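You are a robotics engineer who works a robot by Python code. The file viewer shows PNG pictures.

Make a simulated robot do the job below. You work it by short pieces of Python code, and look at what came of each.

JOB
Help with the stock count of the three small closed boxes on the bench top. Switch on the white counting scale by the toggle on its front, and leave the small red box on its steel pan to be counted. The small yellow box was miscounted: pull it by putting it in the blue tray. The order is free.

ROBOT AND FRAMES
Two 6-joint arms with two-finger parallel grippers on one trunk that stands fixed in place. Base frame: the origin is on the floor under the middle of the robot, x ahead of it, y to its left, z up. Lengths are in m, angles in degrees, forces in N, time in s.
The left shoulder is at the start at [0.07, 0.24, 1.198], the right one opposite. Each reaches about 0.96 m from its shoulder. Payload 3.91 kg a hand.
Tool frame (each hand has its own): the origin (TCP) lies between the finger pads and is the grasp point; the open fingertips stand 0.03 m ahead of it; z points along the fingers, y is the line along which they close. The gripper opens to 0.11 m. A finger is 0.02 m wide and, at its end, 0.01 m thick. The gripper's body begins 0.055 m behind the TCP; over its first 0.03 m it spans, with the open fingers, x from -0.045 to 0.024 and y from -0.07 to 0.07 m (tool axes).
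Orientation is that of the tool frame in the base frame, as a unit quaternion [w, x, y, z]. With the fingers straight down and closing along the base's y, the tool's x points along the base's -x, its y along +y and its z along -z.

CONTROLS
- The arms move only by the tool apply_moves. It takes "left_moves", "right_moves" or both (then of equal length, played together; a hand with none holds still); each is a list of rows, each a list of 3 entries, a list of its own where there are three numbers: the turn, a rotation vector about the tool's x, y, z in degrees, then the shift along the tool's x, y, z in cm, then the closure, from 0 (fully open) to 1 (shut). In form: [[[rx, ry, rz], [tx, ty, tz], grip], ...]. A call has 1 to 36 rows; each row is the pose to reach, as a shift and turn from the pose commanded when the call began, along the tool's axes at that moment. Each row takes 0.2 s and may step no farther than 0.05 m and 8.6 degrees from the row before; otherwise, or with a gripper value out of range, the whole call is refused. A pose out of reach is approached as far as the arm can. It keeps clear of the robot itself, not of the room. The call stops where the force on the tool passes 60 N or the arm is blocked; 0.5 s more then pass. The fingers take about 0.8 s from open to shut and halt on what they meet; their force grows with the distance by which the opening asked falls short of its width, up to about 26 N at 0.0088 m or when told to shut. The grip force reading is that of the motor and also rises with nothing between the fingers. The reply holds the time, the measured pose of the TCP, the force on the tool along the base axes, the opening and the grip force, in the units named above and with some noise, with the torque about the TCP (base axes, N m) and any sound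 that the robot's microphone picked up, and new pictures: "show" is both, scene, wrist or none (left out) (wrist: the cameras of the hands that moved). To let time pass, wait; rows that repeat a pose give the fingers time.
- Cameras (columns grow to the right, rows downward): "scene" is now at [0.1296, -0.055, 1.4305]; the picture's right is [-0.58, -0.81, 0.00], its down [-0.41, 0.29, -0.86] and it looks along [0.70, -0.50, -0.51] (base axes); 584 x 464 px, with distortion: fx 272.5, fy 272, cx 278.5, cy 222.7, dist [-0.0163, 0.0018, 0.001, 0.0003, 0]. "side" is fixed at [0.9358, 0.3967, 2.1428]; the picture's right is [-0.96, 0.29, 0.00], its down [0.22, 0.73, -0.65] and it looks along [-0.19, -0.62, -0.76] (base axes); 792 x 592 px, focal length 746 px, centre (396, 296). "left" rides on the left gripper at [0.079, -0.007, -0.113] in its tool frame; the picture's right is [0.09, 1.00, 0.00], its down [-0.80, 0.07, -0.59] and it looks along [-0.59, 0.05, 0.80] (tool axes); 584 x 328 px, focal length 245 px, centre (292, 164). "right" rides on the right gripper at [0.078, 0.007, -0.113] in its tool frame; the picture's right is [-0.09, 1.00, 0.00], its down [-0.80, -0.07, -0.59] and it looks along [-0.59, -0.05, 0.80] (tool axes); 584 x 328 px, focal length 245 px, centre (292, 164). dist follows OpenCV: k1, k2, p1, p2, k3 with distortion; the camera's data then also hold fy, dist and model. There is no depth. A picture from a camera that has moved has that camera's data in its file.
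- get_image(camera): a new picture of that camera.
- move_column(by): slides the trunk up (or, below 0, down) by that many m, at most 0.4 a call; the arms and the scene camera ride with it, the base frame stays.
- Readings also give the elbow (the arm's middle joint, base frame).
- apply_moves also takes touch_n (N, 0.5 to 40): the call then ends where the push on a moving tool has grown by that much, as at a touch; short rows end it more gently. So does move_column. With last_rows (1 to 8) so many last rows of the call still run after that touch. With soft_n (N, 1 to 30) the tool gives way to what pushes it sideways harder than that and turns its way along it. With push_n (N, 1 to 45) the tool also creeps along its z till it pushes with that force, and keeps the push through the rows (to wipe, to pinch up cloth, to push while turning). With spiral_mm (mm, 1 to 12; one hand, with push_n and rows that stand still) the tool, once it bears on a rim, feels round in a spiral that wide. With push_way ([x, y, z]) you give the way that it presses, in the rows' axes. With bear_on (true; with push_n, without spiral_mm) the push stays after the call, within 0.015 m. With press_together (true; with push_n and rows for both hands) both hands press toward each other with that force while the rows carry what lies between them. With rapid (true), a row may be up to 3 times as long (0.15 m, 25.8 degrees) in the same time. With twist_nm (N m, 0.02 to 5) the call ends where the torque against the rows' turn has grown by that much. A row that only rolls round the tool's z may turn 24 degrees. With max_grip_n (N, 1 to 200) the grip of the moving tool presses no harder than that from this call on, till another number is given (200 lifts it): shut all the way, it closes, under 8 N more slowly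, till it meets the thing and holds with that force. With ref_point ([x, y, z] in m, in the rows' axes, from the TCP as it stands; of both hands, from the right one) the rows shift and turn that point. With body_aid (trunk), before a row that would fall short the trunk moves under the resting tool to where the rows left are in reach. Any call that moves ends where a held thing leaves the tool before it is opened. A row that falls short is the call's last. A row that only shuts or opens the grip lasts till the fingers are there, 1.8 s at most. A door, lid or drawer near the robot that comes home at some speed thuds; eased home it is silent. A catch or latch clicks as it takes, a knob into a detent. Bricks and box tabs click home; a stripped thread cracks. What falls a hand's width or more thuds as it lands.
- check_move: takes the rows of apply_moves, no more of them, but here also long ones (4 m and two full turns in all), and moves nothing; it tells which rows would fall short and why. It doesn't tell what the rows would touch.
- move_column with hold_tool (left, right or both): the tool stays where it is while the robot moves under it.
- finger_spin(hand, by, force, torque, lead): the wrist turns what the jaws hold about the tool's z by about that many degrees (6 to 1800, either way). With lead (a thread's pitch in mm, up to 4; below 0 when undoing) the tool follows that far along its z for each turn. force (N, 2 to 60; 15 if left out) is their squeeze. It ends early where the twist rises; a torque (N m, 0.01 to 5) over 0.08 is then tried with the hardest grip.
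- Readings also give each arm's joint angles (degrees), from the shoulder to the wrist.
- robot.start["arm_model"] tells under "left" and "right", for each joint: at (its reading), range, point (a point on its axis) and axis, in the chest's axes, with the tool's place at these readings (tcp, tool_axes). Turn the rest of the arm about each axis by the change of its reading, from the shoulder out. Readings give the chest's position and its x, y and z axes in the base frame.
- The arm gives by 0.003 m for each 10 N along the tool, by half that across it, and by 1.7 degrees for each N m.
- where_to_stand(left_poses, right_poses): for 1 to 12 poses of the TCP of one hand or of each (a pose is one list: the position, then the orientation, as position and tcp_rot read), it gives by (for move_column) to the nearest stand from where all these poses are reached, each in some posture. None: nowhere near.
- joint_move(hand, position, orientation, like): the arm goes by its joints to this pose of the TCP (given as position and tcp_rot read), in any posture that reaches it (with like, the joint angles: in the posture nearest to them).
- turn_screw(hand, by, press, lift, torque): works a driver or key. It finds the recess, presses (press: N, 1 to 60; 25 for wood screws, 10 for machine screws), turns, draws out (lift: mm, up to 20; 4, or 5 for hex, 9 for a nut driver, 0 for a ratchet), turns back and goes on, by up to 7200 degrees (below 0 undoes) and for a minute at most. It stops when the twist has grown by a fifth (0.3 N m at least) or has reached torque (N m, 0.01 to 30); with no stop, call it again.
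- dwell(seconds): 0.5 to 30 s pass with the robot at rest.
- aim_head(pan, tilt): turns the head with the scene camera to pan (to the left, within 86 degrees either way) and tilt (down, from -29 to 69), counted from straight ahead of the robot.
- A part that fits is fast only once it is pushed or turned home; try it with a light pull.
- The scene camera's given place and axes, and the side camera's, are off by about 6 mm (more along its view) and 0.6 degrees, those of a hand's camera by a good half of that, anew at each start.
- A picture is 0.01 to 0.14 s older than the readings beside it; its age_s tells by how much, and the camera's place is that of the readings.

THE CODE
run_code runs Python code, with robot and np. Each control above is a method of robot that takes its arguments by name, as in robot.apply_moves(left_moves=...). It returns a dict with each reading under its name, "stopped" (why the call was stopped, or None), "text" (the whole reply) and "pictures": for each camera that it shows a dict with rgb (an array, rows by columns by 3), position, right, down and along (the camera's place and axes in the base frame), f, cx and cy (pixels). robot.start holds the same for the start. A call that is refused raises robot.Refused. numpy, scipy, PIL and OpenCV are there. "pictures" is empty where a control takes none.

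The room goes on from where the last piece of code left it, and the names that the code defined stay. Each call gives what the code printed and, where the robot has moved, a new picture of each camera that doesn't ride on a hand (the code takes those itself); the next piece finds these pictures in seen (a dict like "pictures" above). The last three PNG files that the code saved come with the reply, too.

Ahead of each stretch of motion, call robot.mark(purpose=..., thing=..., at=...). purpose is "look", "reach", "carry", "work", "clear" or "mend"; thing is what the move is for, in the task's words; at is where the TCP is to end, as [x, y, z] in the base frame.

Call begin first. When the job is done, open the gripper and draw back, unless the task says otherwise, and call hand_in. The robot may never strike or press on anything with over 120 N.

Request:
begin()

```text
The code runs in /workdir/runs/start0.
clock: 0.0
left_position: [0.4395, 0.6206, 1.2337]
left_tcp_rot: [-0.001, 0.0, 1.0, 0.0]
left_wrist_force: [-0.7, -0.3, 0.0]
left_wrist_torque: [0.02, 0.0, 0.01]
left_finger_gap: 0.1101
left_finger_force: 0.2
left_joint angles: [3.2, 118.5, 0.0, 89.7, 118.5, -93.3, -0.2]
left_elbow: [0.0772, 0.5998, 1.3965]
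right_position: [0.2752, -0.418, 1.2365]
right_tcp_rot: [0.0, 0.0, 1.0, 0.0]
right_wrist_force: [-0.3, -0.4, -0.3]
right_wrist_torque: [-0.03, -0.03, -0.01]
right_finger_gap: 0.11
right_finger_force: 0.0
right_joint angles: [39.5, 104.9, 0.0, 131.8, -52.5, 110.0, -136.7]
right_elbow: [0.0197, -0.6346, 1.2915]
trunk travel left (down, up): [-0.693, 0.247]
chest position: [0.0018, 0.0003, 1.1978]
chest axes: [[1.0, 0.0, -0.0014], [0.0, 1.0, -0.0002], [0.0014, 0.0002, 1.0]]
head pan, tilt: [-35.5, 30.4]
at 0 s; pictures: scene, side
```

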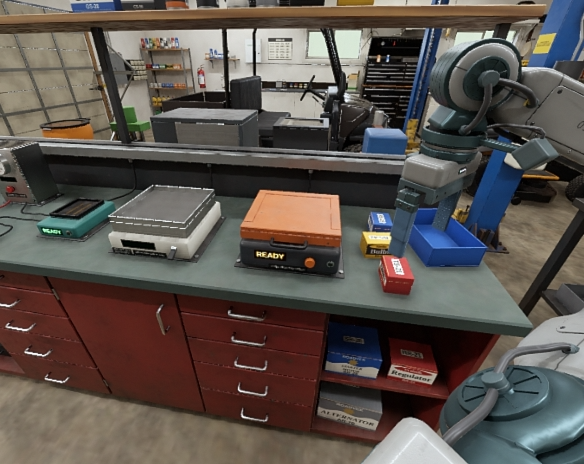

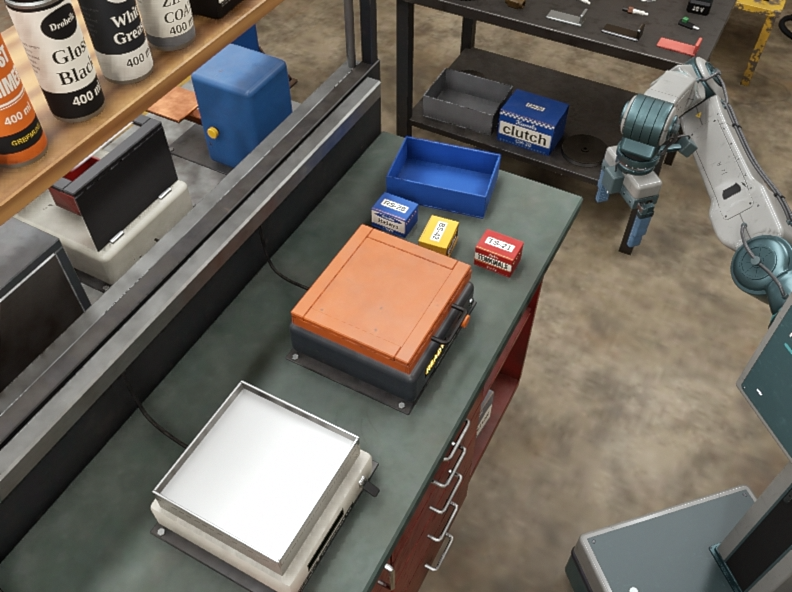

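```python
from PIL import Image
import cv2, json
print(robot.start.keys())
print(robot.start['arm_model'])
P=robot.start['pictures']
for k,v in P.items():
    print(k,{a:b for a,b in v.items() if a!='rgb'})
def crop(p,box,s,name):
    im=Image.fromarray(p['rgb'] if isinstance(p,dict) else p).crop(box)
    im=im.resize((im.width*s,im.height*s),Image.BICUBIC); im.save(name)
crop(P['scene'],(90,170,250,280),7,'a.png')
crop(P['side'],(260,420,420,592),6,'b.png')
crop(P['side'],(350,120,550,300),5,'c.png')
```

```text
dict_keys(['stopped', 'text', 'clock', 'left_position', 'left_tcp_rot', 'left_wrist_force', 'left_wrist_torque', 'left_finger_gap', 'left_finger_force', 'left_joint angles', 'left_elbow', 'right_position', 'right_tcp_rot', 'right_wrist_force', 'right_wrist_torque', 'right_finger_gap', 'right_finger_force', 'right_joint angles', 'right_elbow', 'trunk travel left (down, up)', 'chest position', 'chest axes', 'head pan, tilt', 'pictures', 'arm_model'])
{'left': {'at': [3.21, 118.54, 0.0, 89.75, 118.54, -93.31, -0.22], 'range': [[-66.0, 170.0], [-23.0, 147.0], [0.0, 0.0], [2.0, 144.0], [-164.0, 164.0], [-115.0, 115.0], [-172.0, 172.0]], 'point': [[0.0683, 0.1655, 0.0008], [0.0683, 0.2397, 0.0008], [0.065, 0.3477, 0.0595], [0.0771, 0.5998, 0.1977], [0.1914, 0.6178, 0.214], [0.4358, 0.6188, 0.2286], [0.4359, 0.6188, 0.1736]], 'axis': [[0.0, -1.0, -0.0002], [0.9984, 0.0, 0.0574], [0.0, 0.0, 0.0], [0.0504, 0.478, -0.8769], [-0.9982, -0.0039, -0.0595], [0.0039, -1.0, -0.0001], [-0.0017, -0.0001, 1.0]], 'slides': [False, False, False, False, False, False, False], 'tcp': [0.4361, 0.6188, 0.0386], 'tool_axes': [[-1.0, 0.0, -0.0017], [0.0, 1.0, 0.0001], [0.0017, 0.0001, -1.0]]}, 'right': {'at': [39.51, 104.9, 0.0, 131.83, -52.52, 109.96, -136.73], 'range': [[-66.0, 170.0], [-23.0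, 147.0], [0.0, 0.0], [2.0, 144.0], [-164.0, 164.0], [-115.0, 115.0], [-172.0, 172.0]], 'point': [[0.0683, -0.1661, 0.0007], [0.0683, -0.2403, 0.0007], [0.0482, -0.3592, 0.0251], [0.0165, -0.6365, 0.0946], [0.1031, -0.5767, 0.1456], [0.2704, -0.4189, 0.2295], [0.2706, -0.4189, 0.1745]], 'axis': [[0.0, -1.0, -0.0002], [-0.7706, 0.0002, -0.6373], [0.0, 0.0, 0.0], [-0.6159, 0.257, 0.7447], [0.6835, 0.6444, 0.3429], [-0.6856, 0.7279, -0.0012], [0.0021, 0.0002, -1.0]], 'slides': [False, False, False, False, False, False, False], 'tcp': [0.2708, -0.4189, 0.0395], 'tool_axes': [[-1.0, -0.0003, -0.0021], [-0.0003, 1.0, 0.0002], [0.0021, 0.0002, -1.0]]}}
scene {'position': array([ 0.1296, -0.055 ,  1.4305]), 'right': array([-0.5808, -0.814 ,  0.001 ]), 'down': array([-0.4134,  0.2939, -0.8618]), 'along': array([ 0.7012, -0.501 , -0.5072]), 'f': 272.5, 'cx': 278.5, 'cy': 222.7, 'fy': 272.0, 'dist': array([-0.0163,  0.0018,  0.001 ,  0.0003,  0.    ]), 'model': 'radial', 'age_s': 0.049}
right {'position': array([ 0.1952, -0.4116,  1.3482]), 'right': array([ 8.88e-02,  9.96e-01, -7.00e-04]), 'down': array([ 0.8016, -0.0711,  0.5936]), 'along': array([ 0.5912, -0.0532, -0.8047]), 'f': 244.7, 'cx': 292.0, 'cy': 164.0, 'age_s': 0.032}
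left {'position': array([0.3611, 0.6129, 1.3463]), 'right': array([-8.800e-02,  9.961e-01,  3.000e-04]), 'down': array([0.8008, 0.0706, 0.5947]), 'along': array([ 0.5923,  0.0526, -0.8039]), 'f': 244.7, 'cx': 292.0, 'cy': 164.0, 'age_s': 0.046}
side {'position': array([0.9358, 0.3967, 2.1428]), 'right': array([-0.957,  0.29 ,  0.   ]), 'down': array([ 0.2213,  0.7304, -0.6461]), 'along': array([-0.1874, -0.6184, -0.7632]), 'f': 745.9, 'cx': 396.0, 'cy': 296.0, 'age_s': 0.04}
at 0 s; pictures: a.png, b.png, c.png
```

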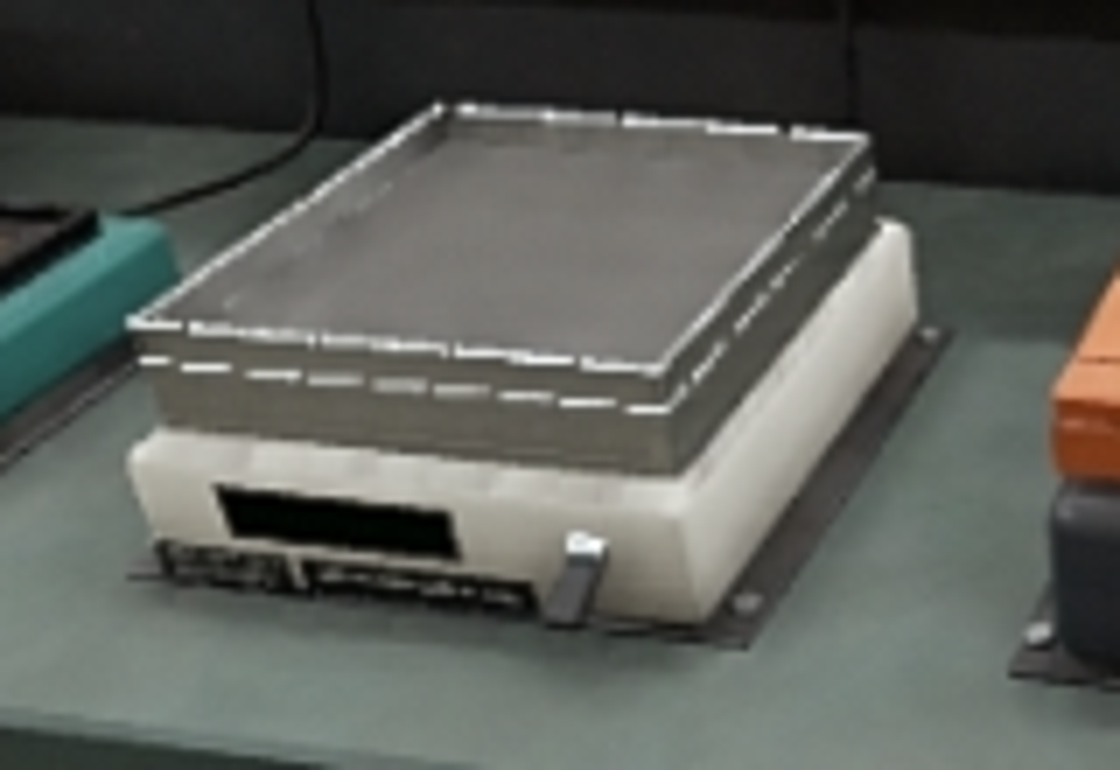

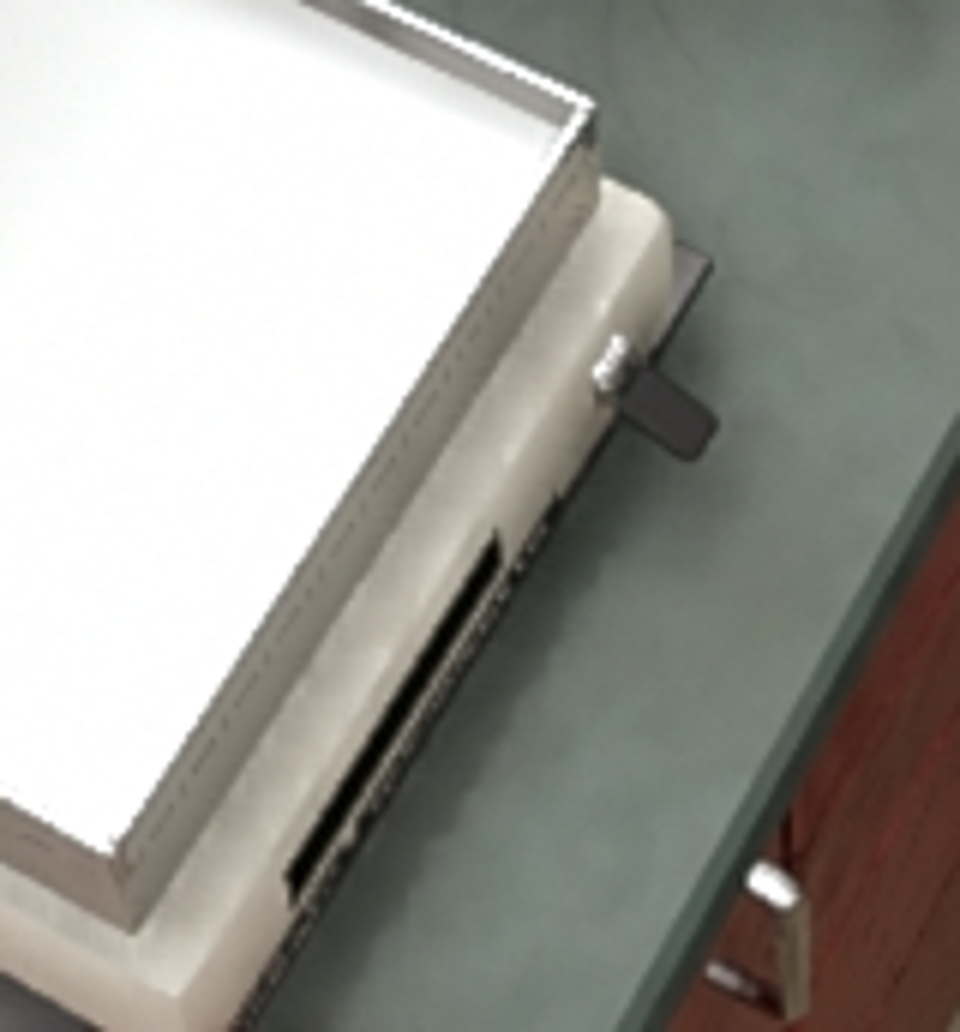

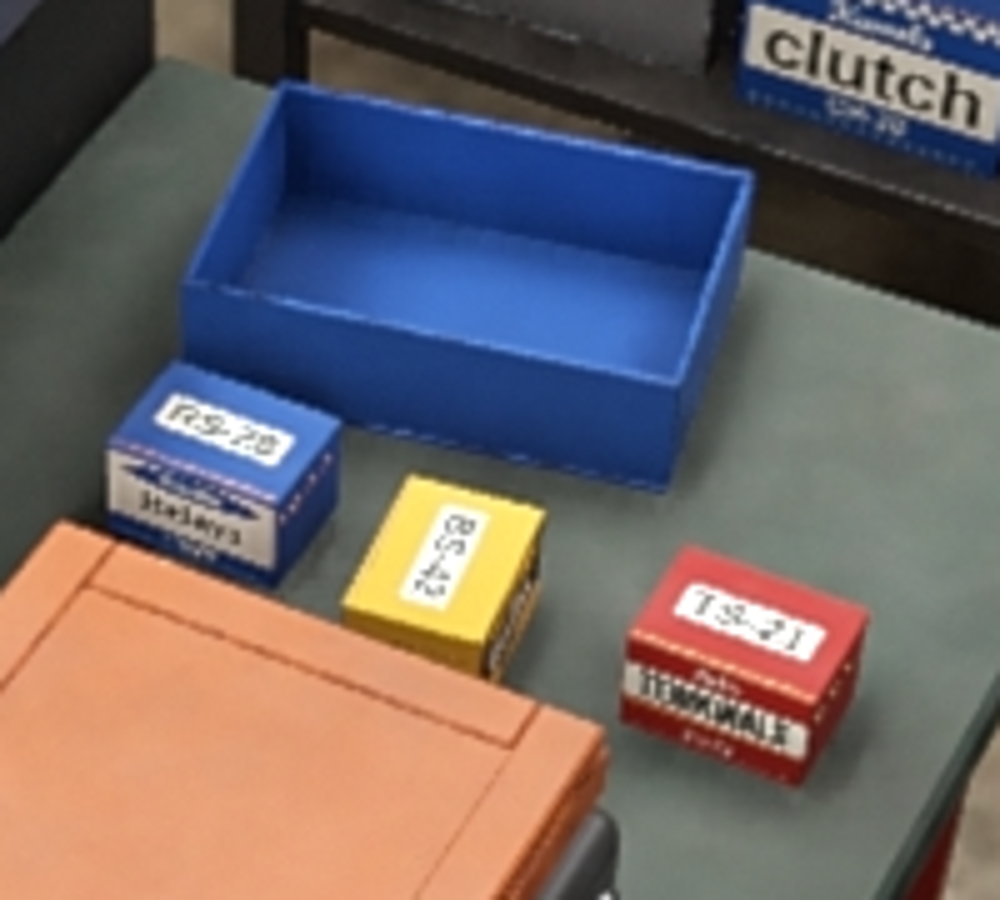

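```python
crop(P['scene'],(340,190,500,310),7,'a.png')
crop(P['right'],(0,0,584,328),2,'b.png')
crop(P['left'],(0,0,584,328),2,'c.png')
```

```text
at 0 s; pictures: a.png, b.png, c.png
```

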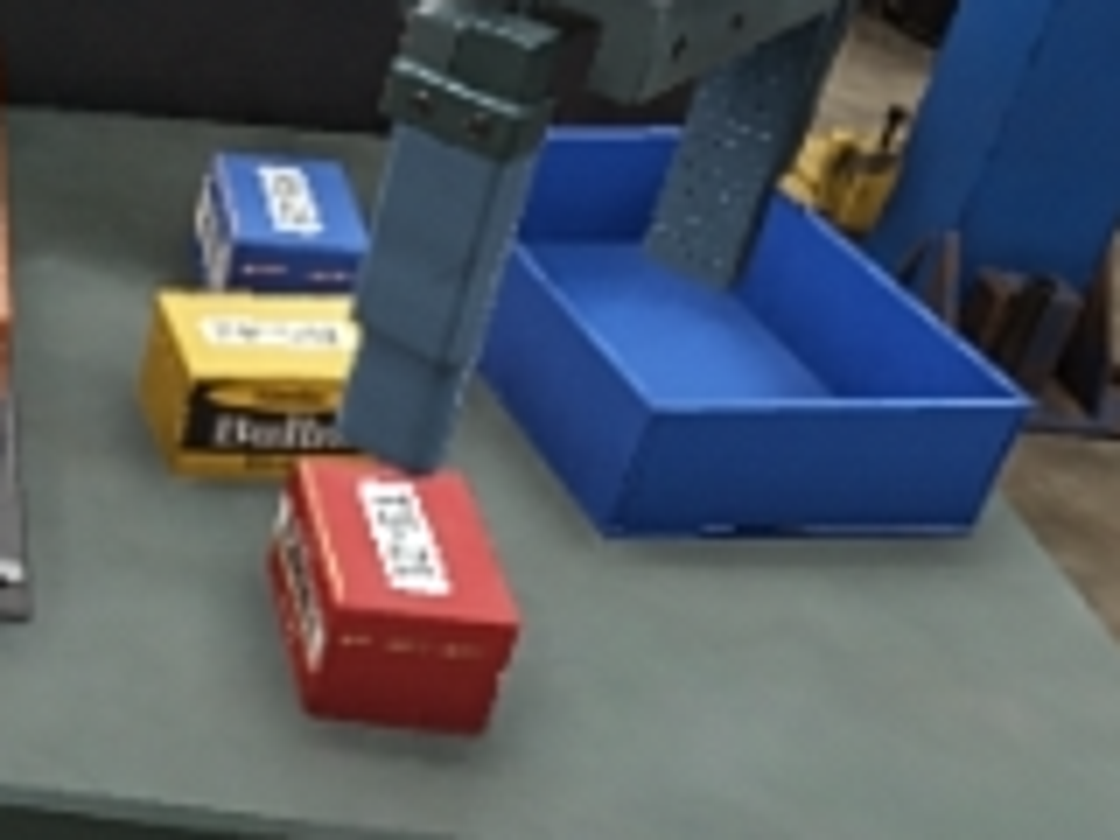

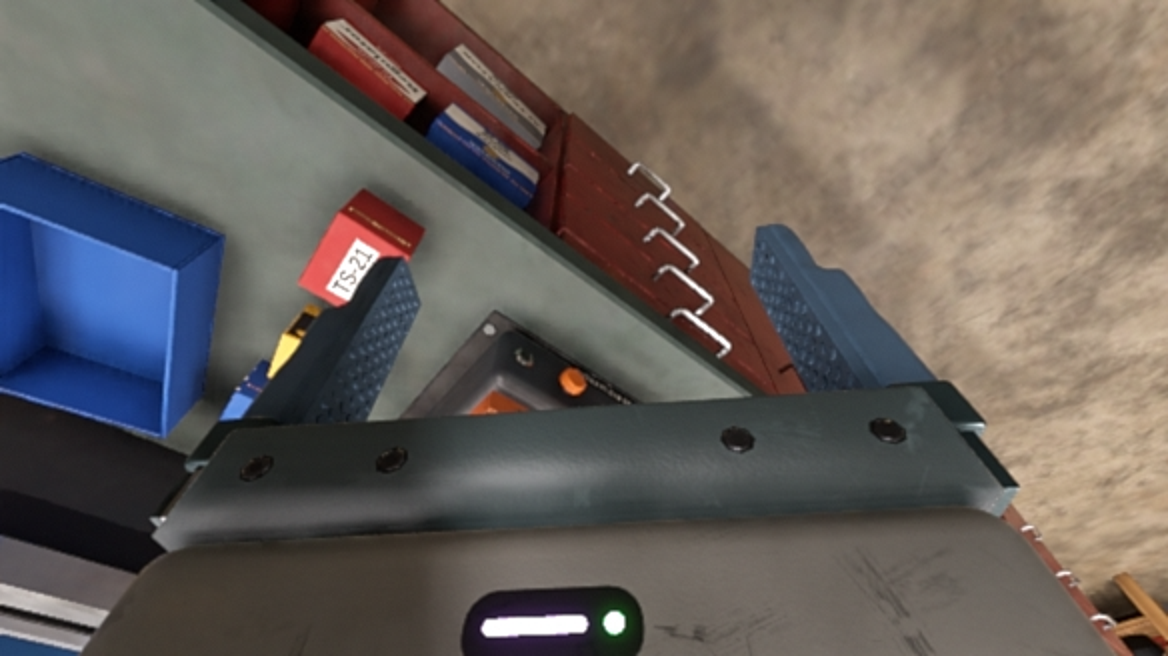

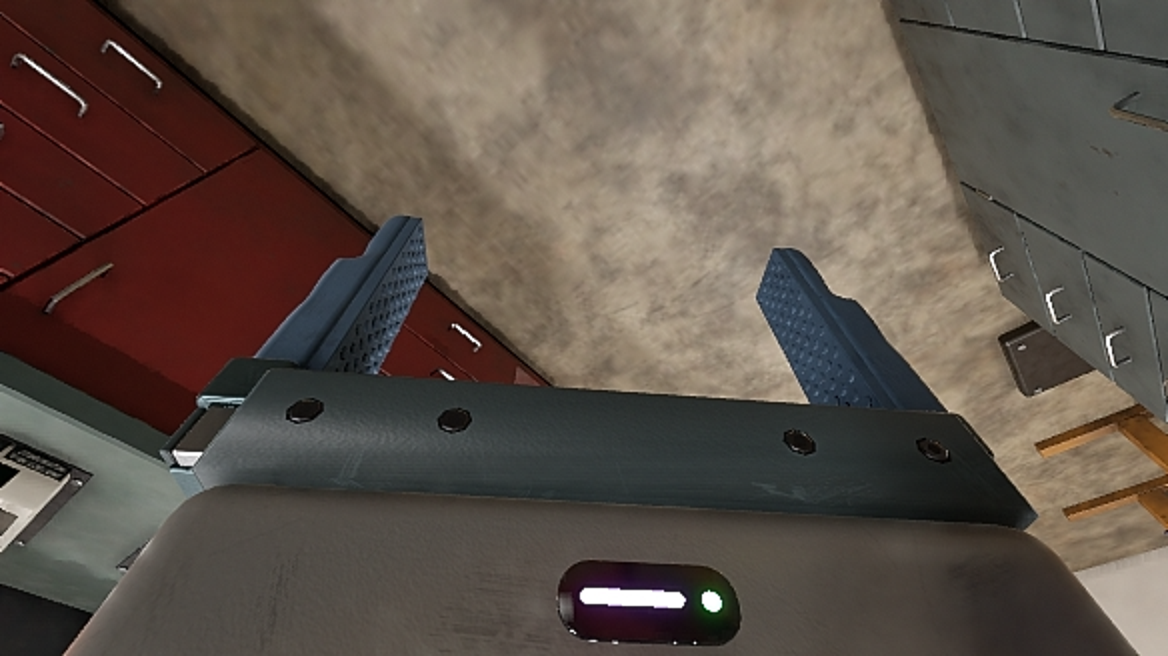

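```python
from scipy.spatial.transform import Rotation as Rot, Slerp
np.set_printoptions(precision=4,suppress=True,linewidth=150)
def ray(p,u,v):
    fy=p.get('fy',p['f'])
    if 'dist' in p:
        K=np.array([[p['f'],0,p['cx']],[0,fy,p['cy']],[0,0,1]])
        x,y=cv2.undistortPoints(np.array([[[u,v]]],float),K,np.array(p['dist'],float))[0,0]
    else:
        x,y=(u-p['cx'])/p['f'],(v-p['cy'])/fy
    d=np.array(p['right'])*x+np.array(p['down'])*y+np.array(p['along'])
    return np.array(p['position']),d/np.linalg.norm(d)
def proj(p,X):
    X=np.atleast_2d(X)-p['position']
    c=np.stack([X@p['right'],X@p['down'],X@p['along']],1)
    K=np.array([[p['f'],0,p['cx']],[0,p.get('fy',p['f']),p['cy']],[0,0,1]])
    return cv2.projectPoints(c,np.zeros(3),np.zeros(3),K,np.array(p.get('dist',np.zeros(5)),float))[0][:,0]
def tri(*obs):
    A=np.zeros((3,3));b=np.zeros(3);R=[]
    for p,(u,v) in obs:
        o,d=ray(p,u,v);M=np.eye(3)-np.outer(d,d);A+=M;b+=M@o;R.append((o,M))
    X=np.linalg.solve(A,b)
    return X,[round(float(np.linalg.norm(M@(X-o))),4) for o,M in R]
def onz(p,uv,z):
    o,d=ray(p,*uv);return o+d*(z-o[2])/d[2]
def cc(x0,y0,s): return lambda u,v:(x0+u/s-0.5,y0+v/s-0.5)
sc=cc(340,190,7);sd=cc(350,120,5);rh=cc(0,0,2)
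S,D,R_=P['scene'],P['side'],P['right']
print('red')
print(tri((S,sc(298,459)),(D,sd(627,628))))
print(tri((S,sc(462,471)),(D,sd(688,546)),(R_,rh(299,284))))
print(tri((S,sc(521,622)),(D,sd(870,610)),(R_,rh(338,212))))
print(tri((S,sc(331,610)),(D,sd(818,702)),(R_,rh(411,258))))
print('red bottom',tri((S,sc(308,716)),(D,sd(798,785)),(R_,rh(425,230))))
print('yellow')
print(tri((S,sc(158,291)),(D,sd(343,601))))
print(tri((S,sc(193,365)),(D,sd(483,645))))
print('blue')
print(tri((S,sc(217,152)),(D,sd(108,443))))
print(tri((S,sc(338,160)),(D,sd(180,362))))
print(tri((S,sc(233,243)),(D,sd(277,503))))
print('tray')
print(tri((S,sc(650,405)),(D,sd(680,387)),(R_,rh(176,270))))
print(tri((S,sc(1030,402)),(D,sd(752,173))))
print('tray bottom',tri((S,sc(605,538)),(D,sd(667,491)),(R_,rh(224,236))))
sc2=cc(90,170,7);sd2=cc(260,420,6)
print('pan')
print(tri((S,sc2(660,372)),(D,sd2(592,103))))
print(tri((S,sc2(130,321)),(D,sd2(115,852))))
print(tri((S,sc2(440,104)),(D,(153,491))))
print(tri((S,sc2(868,135)),(D,(242.5,381))))
print('toggle')
print(tri((S,sc2(586,545)),(D,sd2(612,362))))
print(tri((S,sc2(565,622)),(D,sd2(708,443))))
print('base plate',tri((S,sc2(748,645)),(D,sd2(713,262))))
```

```text
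red
(array([ 0.4469, -0.6291,  0.9824]), [0.0023, 0.0023])
(array([ 0.4009, -0.6783,  0.9778]), [0.0069, 0.0024, 0.0066])
(array([ 0.3393, -0.6185,  0.9772]), [0.0072, 0.0025, 0.0066])
(array([ 0.3835, -0.5726,  0.9768]), [0.007, 0.0026, 0.0057])
red bottom (array([ 0.3839, -0.5761,  0.9216]), [0.0064, 0.0023, 0.0056])
yellow
(array([ 0.559 , -0.6812,  0.9823]), [0.0017, 0.0017])
(array([ 0.5092, -0.6395,  0.985 ]), [0.0009, 0.0009])
blue
(array([ 0.6291, -0.81  ,  0.981 ]), [0.0006, 0.0006])
(array([ 0.5845, -0.8467,  0.9855]), [0.0017, 0.0017])
(array([ 0.5685, -0.7476,  0.9807]), [0.0031, 0.0031])
tray
(array([ 0.3729, -0.7629,  0.9911]), [0.009, 0.0021, 0.0086])
(array([ 0.2902, -0.8803,  0.9976]), [0.0039, 0.0039])
tray bottom (array([ 0.373 , -0.7633,  0.9244]), [0.0086, 0.002, 0.0078])
pan
(array([ 0.8153, -0.2191,  1.045 ]), [0.0012, 0.0012])
(array([ 0.9823, -0.0508,  1.047 ]), [0.0016, 0.0016])
(array([ 1.1499, -0.217 ,  1.0483]), [0.0007, 0.0007])
(array([ 0.9812, -0.3822,  1.0483]), [0.0007, 0.0007])
toggle
(array([ 0.8235, -0.178 ,  0.9725]), [0.0013, 0.0013])
(array([ 0.8023, -0.1576,  0.9534]), [0.0035, 0.0035])
base plate (array([ 0.7816, -0.2235,  0.9263]), [0.0016, 0.0016])
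at 0 s; pictures: none, as the robot has not moved
```

```python
def avg(cam,n=6):
    ps=[robot.get_image(camera=cam)['pictures'][cam] for _ in range(n)]
    p=dict(ps[-1]);p['rgb']=np.mean([q['rgb'].astype(float) for q in ps],0).round().astype(np.uint8)
    for k in('position','right','down','along'):p[k]=np.mean([q[k] for q in ps],0)
    return p
S=avg('scene');D=avg('side');R0=avg('right')
print(S['position'],S['along'],R0['position'],R0['along'])
crop(S,(225,175,365,295),7,'a.png')
crop(D,(280,210,490,420),5,'b.png')
crop(R0,(0,60,240,230),5,'c.png')
```

```text
[ 0.1296 -0.055   1.4305] [ 0.7012 -0.501  -0.5072] [ 0.1952 -0.4116  1.3482] [ 0.5912 -0.0532 -0.8047]
at 0 s; pictures: a.png, b.png, c.png
```

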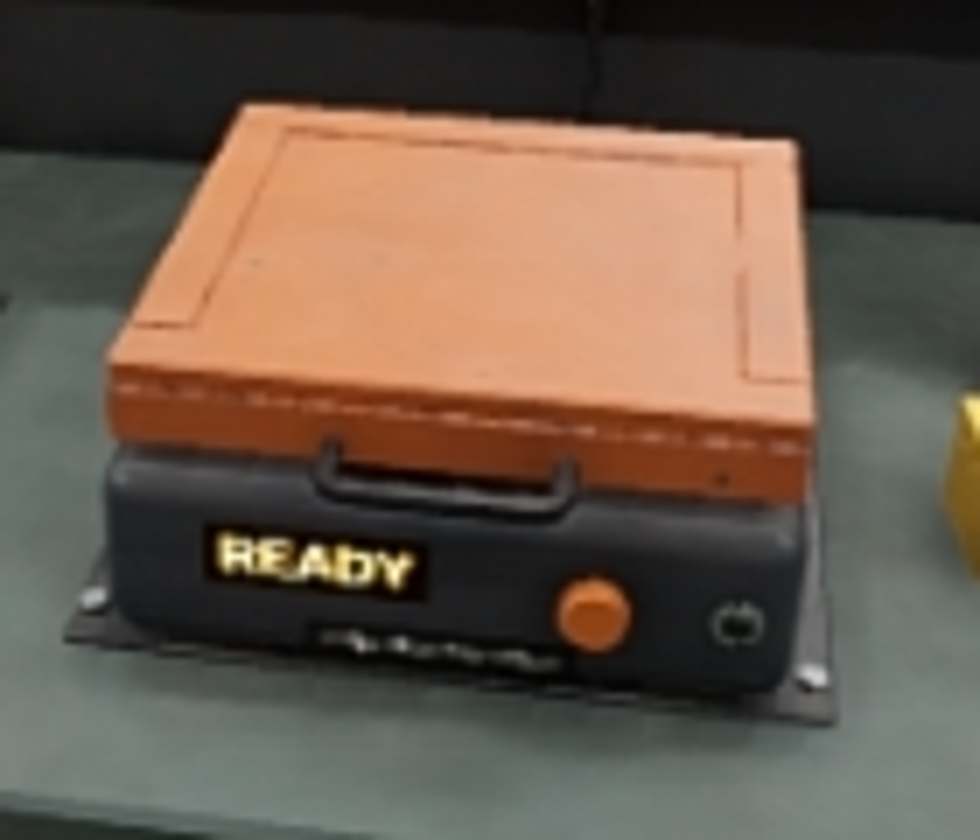

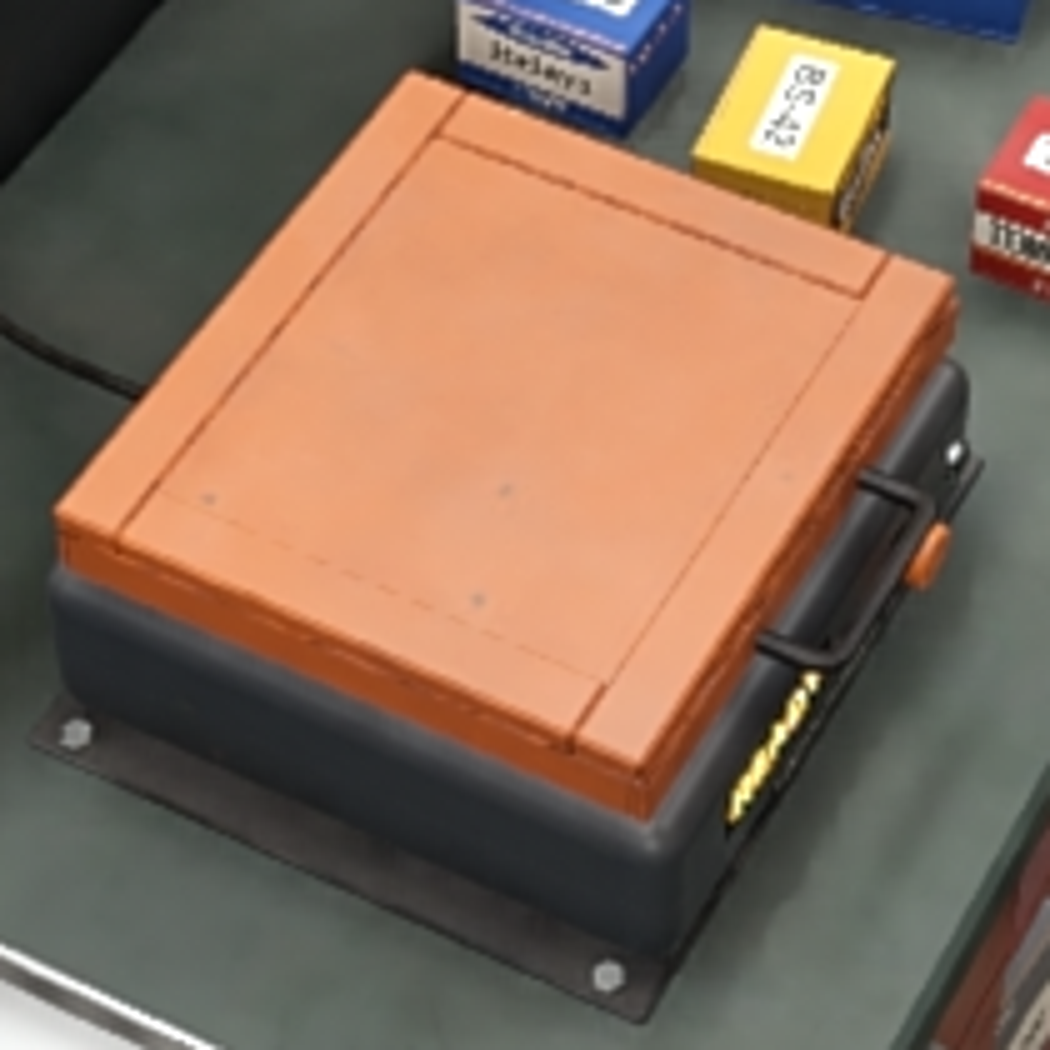

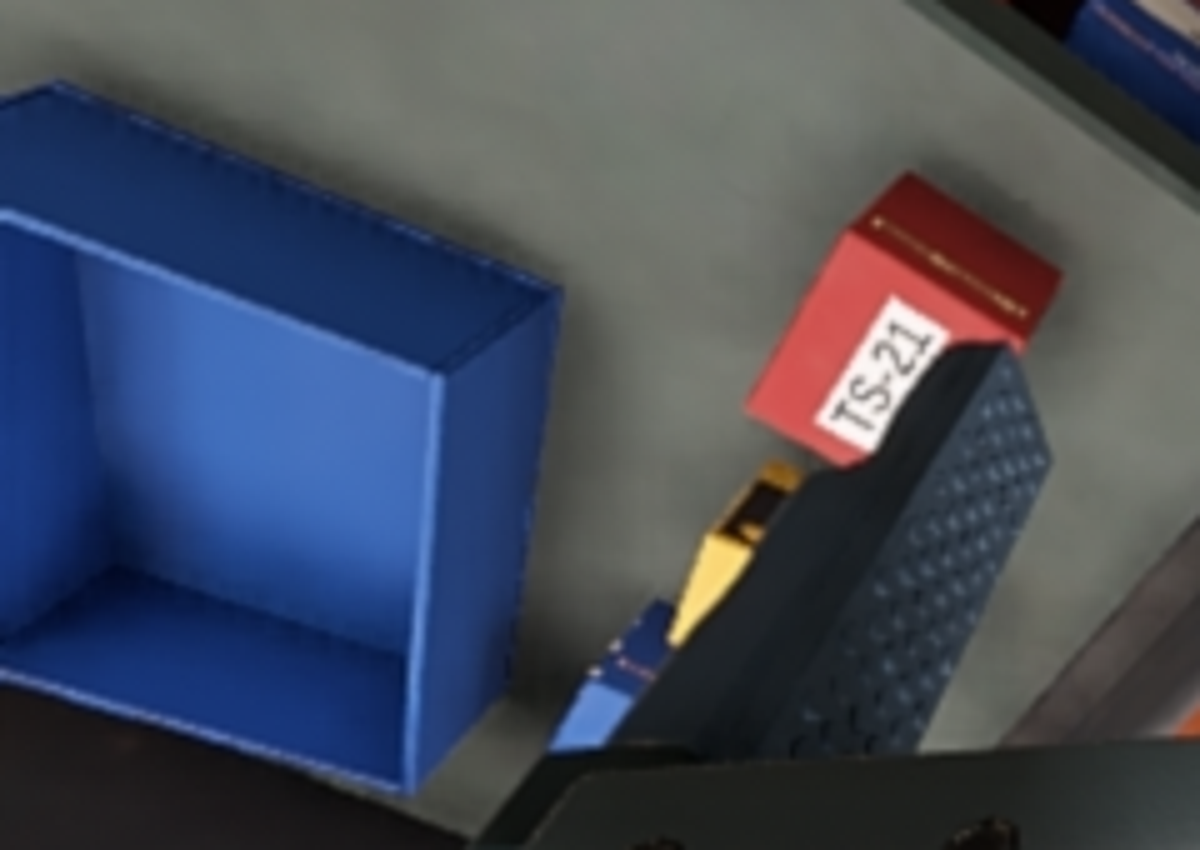

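```python
from scipy.optimize import least_squares
sc3=cc(225,175,7);sd3=cc(280,210,5);rh3=cc(0,60,5)
OBS={
'r1':dict(S=sc(298,459),D=sd(627,628)),
'r2':dict(S=sc(462,471),D=sd(688,546),R0=rh3(745,410)),
'r3':dict(S=sc(521,622),D=sd(870,610),R0=rh3(847,229)),
'r4':dict(S=sc(331,610),D=sd(818,702),R0=rh3(1027,343)),
'r4b':dict(S=sc(308,716),D=sd(798,785),R0=rh3(1063,274)),
'r3b':dict(S=sc(484,737),R0=rh3(910,171)),
'r1b':dict(S=sc(268,560),D=sd(620,718)),
'y1':dict(S=sc(158,291),D=sd3(693,152)),
'y4':dict(S=sc(193,365),D=sd3(834,194)),
'y3':dict(D=sd3(895,59),R0=rh3(708,533)),
'y2':dict(D=sd3(761,24),R0=rh3(667,640)),
'b1':dict(S=sc(217,152),D=sd(108,443)),
'b2':dict(S=sc(338,160),D=sd(180,362)),
'b4':dict(S=sc(233,243),D=sd(277,503)),
'b3':dict(D=sd(342,421),R0=rh3(588,678)),
't4':dict(S=sc(650,405),D=sd(680,387),R0=rh3(440,374)),
't3':dict(S=sc(1030,402),D=sd(752,173)),
't1':dict(D=sd(184,284),R0=rh3(411,795)),
't4b':dict(S=sc(605,538),D=sd(667,491),R0=rh3(563,288)),
't3b':dict(S=sc(972,534),R0=rh3(58,80)),
'p1':dict(S=sc2(660,372),D=sd2(592,103)),
'p2':dict(S=sc2(130,321),D=sd2(115,852)),
'p3':dict(S=sc2(440,104),D=(153,491)),
'p4':dict(S=sc2(868,135),D=(242.5,381)),
'hinge':dict(S=sc2(586,545),D=sd2(612,362)),
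'tip':dict(S=sc2(565,622),D=sd2(708,443)),
'plate':dict(S=sc2(748,645),D=sd2(713,262)),
'o1':dict(S=sc3(243,103),D=sd3(55,510)),
'o2':dict(S=sc3(796,142),D=sd3(408,69)),
'o3':dict(S=sc3(814,424),D=sd3(953,278)),
'o4':dict(S=sc3(108,357),D=sd3(638,767)),
'op3':dict(S=sc3(836,722),D=sd3(984,463),R0=rh(495,310)),
'op4':dict(S=sc3(64,638),D=sd3(643,1022)),
'os3':dict(S=sc3(811,677),R0=rh(489,329)),
'os4':dict(S=sc3(94,598),D=sd3(608,974)),
}
CAM={'S':S,'D':D,'R0':R0}
LEV=[['r1','r2','r3','r4'],['y1','y2','y3','y4'],['b1','b2','b3','b4'],['t1','t3','t4'],['r4b','r3b','r1b','t4b','t3b'],['plate','op3','op4'],['p1','p2','p3','p4'],['o1','o2','o3','o4'],['os3','os4']]
def corr(p,e):
    q=dict(p);M=np.stack([p['right'],p['down'],p['along']],1)
    q['position']=p['position']+M@e[:3]
    M=M@Rot.from_rotvec(e[3:6]).as_matrix()
    q['right'],q['down'],q['along']=M.T
    return q
def BA():
    names=list(OBS)
    X0=np.array([tri(*[(CAM[c],uv) for c,uv in OBS[n].items()])[0] for n in names])
    sig={'S':[.005,.005,.008]+[np.radians(.5)]*3,'D':[.005,.005,.008]+[np.radians(.5)]*3,'R':[.003,.003,.004]+[np.radians(.3)]*3}
    def f(x):
        E={k:x[6*i:6*i+6] for i,k in enumerate('SDR')};X=x[18:].reshape(-1,3)
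        r=[E[k]/sig[k] for k in 'SDR']
        for c in CAM:
            idx=[i for i,n in enumerate(names) if c in OBS[n]]
            if idx:r.append(((proj(corr(CAM[c],E[c[0]]),X[idx])-np.array([OBS[names[i]][c] for i in idx]))/0.6).ravel())
        for L in LEV:
            z=X[[names.index(n) for n in L],2];r.append((z-z.mean())/0.0007)
        return np.concatenate(r)
    s=least_squares(f,np.r_[np.zeros(18),X0.ravel()],loss='soft_l1',f_scale=2,x_scale=0.005)
    E={k:s.x[6*i:6*i+6] for i,k in enumerate('SDR')}
    print('rms',np.sqrt(np.mean(s.fun**2)),'max',np.abs(s.fun).max())
    for k in E:print(k,E[k][:3],np.degrees(E[k][3:]))
    return E,dict(zip(names,s.x[18:].reshape(-1,3)))
E,X=BA()
for n in X:print(n,X[n])
Dc=corr(D,E['D']);Sc=corr(S,E['S'])
print('t2',onz(Dc,sd(281,82),X['t1'][2]))
print('bench edge',onz(Dc,(582,197),X['t4b'][2]),onz(Dc,(365,585),X['t4b'][2]))
for z in (1.5,1.55,1.6):print('shelf',onz(Dc,(0,222),z),onz(Dc,(280,3),z),onz(Sc,(280,18),z),onz(Sc,(540,15),z))
```

```text
rms 0.39979841700751495 max 1.6826539562609355
S [-0.0003 -0.0004 -0.0089] [-0.2977  0.5202 -0.1245]
D [-0.0001 -0.001   0.0015] [ 0.0627 -0.037   0.025 ]
R [-0.0001  0.0002  0.0019] [ 0.0502  0.1377 -0.0553]
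r1 [ 0.4423 -0.6419  0.9742]
r2 [ 0.3981 -0.6837  0.9744]
r3 [ 0.3361 -0.6224  0.9743]
r4 [ 0.3805 -0.5765  0.9744]
r4b [ 0.3807 -0.579   0.9198]
r3b [ 0.3362 -0.622   0.9199]
r1b [ 0.4426 -0.6395  0.92  ]
y1 [ 0.5556 -0.6942  0.9739]
y4 [ 0.505  -0.6533  0.9741]
y3 [ 0.4506 -0.7227  0.9738]
y2 [ 0.501  -0.763   0.9739]
b1 [ 0.6261 -0.8243  0.973 ]
b2 [ 0.5806 -0.866   0.9733]
b4 [ 0.5649 -0.7619  0.9731]
b3 [ 0.5195 -0.8067  0.973 ]
t4 [ 0.3694 -0.7698  0.9872]
t3 [ 0.2812 -0.9007  0.9873]
t1 [ 0.5668 -0.9036  0.9873]
t4b [ 0.3696 -0.7693  0.92  ]
t3b [ 0.2802 -0.9005  0.9199]
p1 [ 0.8148 -0.2231  1.0411]
p2 [ 0.9824 -0.0544  1.0413]
p3 [ 1.1514 -0.2231  1.0413]
p4 [ 0.9818 -0.3896  1.0413]
hinge [ 0.823  -0.1824  0.9664]
tip [ 0.8014 -0.1611  0.9466]
plate [ 0.7807 -0.2282  0.9201]
o1 [ 0.8694 -0.5123  1.0504]
o2 [ 0.6796 -0.704   1.0503]
o3 [ 0.503  -0.5263  1.0503]
o4 [ 0.6939 -0.3368  1.0503]
op3 [ 0.4764 -0.5317  0.9203]
op4 [ 0.6988 -0.3103  0.9203]
os3 [ 0.4954 -0.5398  0.9275]
os4 [ 0.7067 -0.3298  0.9276]
t2 [ 0.4779 -1.0351  0.9873]
bench edge [ 0.1135 -0.7679  0.92  ] [ 0.8613 -0.0257  0.92  ]
shelf [ 1.2106 -0.3832  1.5   ] [ 0.7772 -0.8068  1.5   ] [ 0.5821 -0.3845  1.5   ] [ 0.2953 -0.6396  1.5   ]
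shelf [ 1.1892 -0.3227  1.55  ] [ 0.7895 -0.7133  1.55  ] [ 0.9367 -0.6431  1.55  ] [ 0.428  -1.0955  1.55  ]
shelf [ 1.1678 -0.2621  1.6   ] [ 0.8018 -0.6197  1.6   ] [ 1.2913 -0.9016  1.6   ] [ 0.5607 -1.5514  1.6   ]
at 0 s; pictures: none, as the robot has not moved
```

```python
AM=robot.start['arm_model']['right']
CH=np.array(robot.start['chest position'])
def fk(q,pts=False):
    T=np.eye(4);out=[]
    for i in range(7):
        a=np.array(AM['axis'][i]);p=np.array(AM['point'][i])
        out.append((T@np.r_[p,1])[:3]+CH)
        if np.linalg.norm(a)<.5:continue
        M=Rot.from_rotvec(a/np.linalg.norm(a)*np.radians(q[i]-AM['at'][i])).as_matrix()
        A=np.eye(4);A[:3,:3]=M;A[:3,3]=p-M@p;T=T@A
    pos=(T@np.r_[AM['tcp'],1])[:3]+CH
    R=Rot.from_matrix(T[:3,:3]@np.array(AM['tool_axes']).T)
    return (pos,R,np.array(out)) if pts else (pos,R)
IDX=[0,1,3,4,5,6]
def ik(p,R,q0):
    lo,hi=np.array(AM['range'])[IDX].T
    def f(x):
        q=np.zeros(7);q[IDX]=x;a,b=fk(q)
        return np.r_[(a-p)*10,(b.inv()*R).as_rotvec()]
    s=least_squares(f,np.clip(np.array(q0)[IDX],lo+.01,hi-.01),bounds=(lo,hi))
    q=np.zeros(7);q[IDX]=s.x
    return q,np.linalg.norm(s.fun)
def ori(az,tilt=0):
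    # az: heading of the tool's x (camera side); tilt: fingers lean out toward that heading
    return Rot.from_euler('z',az,degrees=True)*Rot.from_euler('y',-tilt,degrees=True)*Rot.from_euler('x',180,degrees=True)
from scipy.interpolate import BSpline
def path(W,vmax=0.042,wmax=7.6,nmin=3):
    # W rows: x,y,z,az,tilt,gap ; control points of a clamped B-spline
    W=np.array(W,float);n=len(W);k=min(2,n-1)
    t=np.r_[np.zeros(k),np.linspace(0,1,n-k+1),np.ones(k)]
    u=np.linspace(0,1,800);C=BSpline(t,W,k)(u)
    d=np.diff(C,axis=0)
    c=((np.linalg.norm(d[:,:3],axis=1)/vmax)**4+(np.linalg.norm(d[:,3:5],axis=1)/wmax)**4)**.25+1e-9
    s=np.r_[0,np.cumsum(c)]
    N=nmin
    while True:
        i=np.arange(N);v=np.minimum(1,np.minimum((i+1)/2.6,(N-i)/3.4))
        if v.sum()>=s[-1]:break
        N+=1
    ss=np.cumsum(v)/v.sum()*s[-1]
    return np.stack([np.interp(ss,s,C[:,j]) for j in range(6)],1)
def torows(T,cur):
    p0=np.array(cur[:3]);Ri=ori(cur[3],cur[4]).inv()
    return [[np.degrees((Ri*ori(w[3],w[4])).as_rotvec()).tolist(),(Ri.apply(np.array(w[:3])-p0)*100).tolist(),float(np.clip(1-w[5]/0.11,0,1))] for w in T]
def sim(T,q,every=3):
    for i,w in enumerate(T):
        q,e=ik(w[:3],ori(w[3],w[4]),q)
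        if i%every==0 or i==len(T)-1 or e>1e-3:
            pts=fk(q,True)[2]
            print(i,np.round(w,3),np.round(q),round(e,3),'el',np.round(pts[3],2),'wr',np.round(pts[5],2))
    return q
cur=np.r_[robot.start['right_position'],180,0,0.11]
print(ori(180).as_quat())
q=np.array(robot.start['right_joint angles'])
Y=np.mean([X[k] for k in('y1','y2','y3','y4')],0);RB=np.mean([X[k] for k in('r1','r2','r3','r4')],0);print(Y,RB)
T1=path([cur,[0.48,-0.68,1.19,62,0,0.095],[Y[0],Y[1],1.06,51.8,0,0.092]])
q=sim(T1,q)
print('down');q=sim(path([T1[-1],[Y[0],Y[1],0.962,51.8,0,0.092]]),q)
print('tray');q=sim(path([[Y[0],Y[1],0.962,51.8,0,0],[Y[0],Y[1],1.085,51.8,0,0],[0.403,-0.888,1.085,55.9,0,0],[0.403,-0.888,0.967,55.9,0,0]]),q)
print('red');q=sim(path([[0.403,-0.888,0.967,55.9,0,0],[0.403,-0.888,1.1,55.9,0,0],[0.36,-0.60,1.1,-45,45,0],[RB[0],RB[1],0.96,-45,45,0]]),q)
print('pan');q=sim(path([[RB[0],RB[1],0.96,-45,45,0],[RB[0],RB[1],1.16,-45,45,0],[0.95,-0.22,1.16,0,45,0],[0.95,-0.22,1.07,0,45,0]]),q)
print('toggle');q=sim(path([[0.95,-0.22,1.07,0,45,0],[0.9,-0.22,1.15,0,45,0],[0.74,-0.1,1.12,-45,60,0],[0.77,-0.13,0.96,-45,60,0]]),q)
```

```text
0.  74. -54.  61. -68.] 0.0 el [ 0.2  -0.6   1.33] wr [ 0.5  -0.71  1.17]
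3 [ 0.479 -0.751  1.073 52.785  0.     0.   ] [-24. 114.   0.  69. -60.  76. -73.] 0.0 el [ 0.15 -0.62  1.34] wr [ 0.48 -0.75  1.26]
6 [ 0.422 -0.854  1.068 55.116  0.     0.   ] [-26. 109.   0.  52. -60.  80. -91.] 0.0 el [ 0.14 -0.63  1.31] wr [ 0.42 -0.85  1.26]
9 [ 0.403 -0.888  0.979 55.894  0.     0.   ] [ -45.  108.    0.   44.  -45.   71. -102.] 0.0 el [ 0.18 -0.63  1.28] wr [ 0.4  -0.89  1.17]
10 [ 0.403 -0.888  0.967 55.9    0.     0.   ] [ -48.  109.    0.   44.  -43.   69. -103.] 0.0 el [ 0.18 -0.63  1.27] wr [ 0.4  -0.89  1.16]
red
0 [ 0.403 -0.887  0.982 55.72   0.08   0.   ] [ -44.  108.    0.   44.  -46.   71. -102.] 0.0 el [ 0.17 -0.63  1.28] wr [ 0.4  -0.89  1.17]
3 [ 0.398 -0.851  1.067 43.094  5.711  0.   ] [ -7.  99.   0.  55. -73.  88. -78.] 0.0 el [ 0.1  -0.65  1.26] wr [ 0.38 -0.86  1.26]
4 [ 0.395 -0.833  1.081 36.658  8.581  0.   ] [ 13.  90.   0.  59. -89. 100. -67.] 0.039 el [ 0.09 -0.65  1.2 ] wr [ 0.38 -0.85  1.27]
5 [ 0.392 -0.815  1.089 30.158 11.481  0.   ] [ 14.  90.   0.  60. -87. 103. -59.] 0.125 el [ 0.09 -0.65  1.2 ] wr [ 0.38 -0.85  1.28]
6 [ 0.389 -0.796  1.095 23.634 14.39   0.   ] [ 15.  90.   0.  62. -85. 105. -51.] 0.22 el [ 0.09 -0.65  1.2 ] wr [ 0.39 -0.84  1.28]
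7 [ 0.386 -0.777  1.098 17.1   17.304  0.   ] [ 15.  90.   0.  64. -84. 107. -42.] 0.323 el [ 0.09 -0.65  1.2 ] wr [ 0.39 -0.83  1.29]
8 [ 0.384 -0.759  1.1   10.563 20.22   0.   ] [ 15.  90.   0.  67. -84. 109. -33.] 0.429 el [ 0.09 -0.65  1.2 ] wr [ 0.4  -0.81  1.29]
9 [ 0.381 -0.74   1.1    4.025 23.136  0.   ] [ 15.  90.   0.  71. -84. 110. -23.] 0.536 el [ 0.09 -0.65  1.2 ] wr [ 0.41 -0.79  1.29]
10 [ 0.378 -0.721  1.099 -2.517 26.053  0.   ] [ 15.  90.   0.  76. -87. 111. -12.] 0.635 el [ 0.09 -0.65  1.2 ] wr [ 0.42 -0.76  1.29]
11 [ 0.376 -0.703  1.097 -9.063 28.973  0.   ] [ 15.  90.   0.  82. -91. 112.   1.] 0.722 el [ 0.09 -0.65  1.2 ] wr [ 0.43 -0.72  1.29]
12 [  0.374  -0.686   1.092 -15.61   31.893   0.   ] [ 14.  90.   0.  90. -96. 112.  16.] 0.786 el [ 0.09 -0.65  1.2 ] wr [ 0.44 -0.67  1.29]
13 [  0.373  -0.669   1.085 -22.154  34.811   0.   ] [  11.   90.    0.  100. -104.  112.   33.] 0.818 el [ 0.09 -0.65  1.2 ] wr [ 0.44 -0.61  1.27]
14 [  0.372  -0.652   1.074 -28.677  37.72    0.   ] [   7.   90.    0.  109. -114.  112.   51.] 0.81 el [ 0.09 -0.65  1.2 ] wr [ 0.43 -0.55  1.24]
15 [  0.373  -0.638   1.057 -35.113  40.59    0.   ] [   0.   90.    0.  118. -125.  111.   68.] 0.758 el [ 0.09 -0.65  1.2 ] wr [ 0.42 -0.5   1.2 ]
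16 [  0.377  -0.628   1.028 -40.976  43.205   0.   ] [  -8.   90.    0.  123. -136.  108.   83.] 0.666 el [ 0.09 -0.65  1.2 ] wr [ 0.4  -0.47  1.15]
17 [  0.382  -0.626   0.994 -44.135  44.614   0.   ] [ -17.   90.    0.  124. -145.  102.   92.] 0.579 el [ 0.09 -0.65  1.19] wr [ 0.39 -0.46  1.11]
18 [  0.387  -0.629   0.971 -44.914  44.962   0.   ] [ -21.   90.    0.  123. -149.   98.   96.] 0.53 el [ 0.09 -0.65  1.19] wr [ 0.38 -0.47  1.08]
19 [  0.389  -0.631   0.96  -45.     45.      0.   ] [ -23.   90.    0.  123. -150.   95.   97.] 0.508 el [ 0.09 -0.65  1.19] wr [ 0.38 -0.47  1.07]
pan
0 [  0.39   -0.631   0.976 -44.962  45.      0.   ] [ -20.   90.    0.  123. -148.   98.   95.] 0.53 el [ 0.09 -0.65  1.19] wr [ 0.38 -0.47  1.09]
1 [  0.394  -0.628   1.008 -44.633  45.      0.   ] [ -13.   90.    0.  123. -142.  102.   89.] 0.547 el [ 0.09 -0.65  1.19] wr [ 0.39 -0.47  1.12]
2 [  0.406  -0.619   1.047 -43.628  45.      0.   ] [  -4.   90.    0.  123. -136.  104.   83.] 0.508 el [ 0.09 -0.65  1.2 ] wr [ 0.4  -0.47  1.18]
3 [  0.427  -0.604   1.08  -41.984  45.      0.   ] [   3.   90.    0.  123. -131.  102.   77.] 0.407 el [ 0.09 -0.65  1.2 ] wr [ 0.4  -0.47  1.22]
4 [  0.453  -0.584   1.105 -39.864  45.      0.   ] [   9.   90.    0.  123. -128.   97.   73.] 0.266 el [ 0.09 -0.65  1.2 ] wr [ 0.4  -0.47  1.25]
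5 [  0.483  -0.562   1.125 -37.464  45.      0.   ] [  11.   90.    0.  123. -126.   89.   70.] 0.107 el [ 0.09 -0.65  1.2 ] wr [ 0.39 -0.47  1.26]
6 [  0.515  -0.539   1.138 -34.914  45.      0.   ] [  25.   72.    0.  122. -134.   99.   56.] 0.0 el [ 0.14 -0.63  1.09] wr [ 0.4  -0.46  1.27]
9 [  0.614  -0.466   1.158 -26.934  45.      0.   ] [  46.   35.    0.  112. -162.  115.   25.] 0.009 el [ 0.33 -0.47  0.98] wr [ 0.49 -0.41  1.29]
10 [  0.648  -0.441   1.16  -24.239  45.      0.   ] [  49.   29.    0.  108. -164.  113.   21.] 0.047 el [ 0.35 -0.44  0.98] wr [ 0.52 -0.4   1.29]
11 [  0.682  -0.417   1.16  -21.541  45.      0.   ] [  51.   25.    0.  103. -164.  110.   18.] 0.097 el [ 0.37 -0.41  0.98] wr [ 0.55 -0.39  1.29]
12 [  0.715  -0.392   1.159 -18.844  45.      0.   ] [  54.   21.    0.   98. -164.  107.   15.] 0.14 el [ 0.39 -0.39  0.99] wr [ 0.58 -0.38  1.29]
13 [  0.749  -0.368   1.158 -16.148  45.      0.   ] [  56.   17.    0.   92. -164.  103.   12.] 0.175 el [ 0.41 -0.36  1.  ] wr [ 0.61 -0.37  1.29]
14 [  0.782  -0.343   1.155 -13.455  45.      0.   ] [  58.   14.    0.   86. -164.   99.    9.] 0.204 el [ 0.42 -0.34  1.01] wr [ 0.65 -0.35  1.29]
15 [  0.816  -0.318   1.151 -10.769  45.      0.   ] [  61.   11.    0.   79. -164.   94.    6.] 0.225 el [ 0.43 -0.32  1.02] wr [ 0.68 -0.34  1.28]
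16 [ 0.849 -0.294  1.146 -8.098 45.     0.   ] [  64.    9.    0.   71. -164.   89.    3.] 0.239 el [ 0.44 -0.3   1.04] wr [ 0.71 -0.32  1.28]
17 [ 0.882 -0.27   1.137 -5.46  45.     0.   ] [  67.    6.    0.   62. -164.   83.   -0.] 0.245 el [ 0.45 -0.28  1.06] wr [ 0.75 -0.31  1.27]
18 [ 0.914 -0.247  1.123 -2.913 45.     0.   ] [  70.    4.    0.   51. -164.   76.   -4.] 0.243 el [ 0.46 -0.27  1.08] wr [ 0.78 -0.29  1.25]
19 [ 0.938 -0.229  1.103 -0.933 45.     0.   ] [  74.    3.    0.   41. -164.   69.   -6.] 0.233 el [ 0.47 -0.26  1.1 ] wr [ 0.81 -0.27  1.23]
20 [ 0.949 -0.221  1.082 -0.11  45.     0.   ] [  74.    2.    0.   35. -164.   65.   -8.] 0.225 el [ 0.47 -0.25  1.11] wr [ 0.82 -0.26  1.21]
21 [ 0.95 -0.22  1.07  0.   45.    0.  ] [  74.    2.    0.   34. -164.   63.   -8.] 0.222 el [ 0.47 -0.25  1.1 ] wr [ 0.82 -0.26  1.2 ]
toggle
0 [ 0.941 -0.22   1.083 -0.157 45.052  0.   ] [  73.    2.    0.   39. -164.   67.   -7.] 0.229 el [ 0.47 -0.25  1.1 ] wr [ 0.81 -0.26  1.21]
1 [ 0.922 -0.216  1.106 -1.562 45.521  0.   ] [  70.    2.    0.   49. -164.   73.   -4.] 0.257 el [ 0.46 -0.25  1.08] wr [ 0.79 -0.26  1.23]
2 [ 0.892 -0.205  1.127 -5.72  46.907  0.   ] [  66.    1.    0.   60. -164.   79.    0.] 0.326 el [ 0.45 -0.25  1.05] wr [ 0.76 -0.26  1.25]
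3 [  0.864  -0.19    1.136 -11.42   48.807   0.   ] [  63.    1.    0.   69. -164.   83.    6.] 0.421 el [ 0.44 -0.24  1.03] wr [ 0.73 -0.25  1.26]
4 [  0.838  -0.173   1.137 -17.591  50.864   0.   ] [  60.   -1.    0.   76. -164.   86.   10.] 0.531 el [ 0.43 -0.24  1.01] wr [ 0.7  -0.23  1.25]
5 [  0.815  -0.156   1.134 -23.909  52.97    0.   ] [  57.   -2.    0.   82. -164.   89.   15.] 0.649 el [ 0.42 -0.23  0.99] wr [ 0.68 -0.22  1.25]
6 [  0.794  -0.14    1.124 -30.245  55.082   0.   ] [  54.   -3.    0.   87. -164.   90.   19.] 0.77 el [ 0.41 -0.22  0.97] wr [ 0.66 -0.21  1.24]
7 [  0.775  -0.127   1.103 -36.311  57.104   0.   ] [  50.   -4.    0.   91. -164.   91.   22.] 0.887 el [ 0.4  -0.21  0.95] wr [ 0.64 -0.21  1.22]
8 [  0.764  -0.121   1.069 -41.058  58.686   0.   ] [  45.   -5.    0.   93. -164.   88.   23.] 0.975 el [ 0.37 -0.2   0.93] wr [ 0.63 -0.2   1.18]
9 [  0.762  -0.121   1.029 -43.675  59.558   0.   ] [  40.   -5.    0.   94. -164.   82.   22.] 1.014 el [ 0.35 -0.2   0.9 ] wr [ 0.62 -0.2   1.14]
10 [  0.765  -0.124   0.994 -44.713  59.904   0.   ] [  36.   -5.    0.   93. -164.   75.   20.] 1.02 el [ 0.33 -0.21  0.88] wr [ 0.62 -0.21  1.09]
11 [  0.768  -0.128   0.971 -44.971  59.99    0.   ] [  34.   -5.    0.   92. -164.   70.   18.] 1.013 el [ 0.32 -0.21  0.87] wr [ 0.62 -0.21  1.07]
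12 [  0.77  -0.13   0.96 -45.    60.     0.  ] [  33.   -5.    0.   91. -164.   68.   17.] 1.007 el [ 0.31 -0.21  0.87] wr [ 0.62 -0.21  1.05]
at 0 s; pictures: none, as the robot has not moved
```

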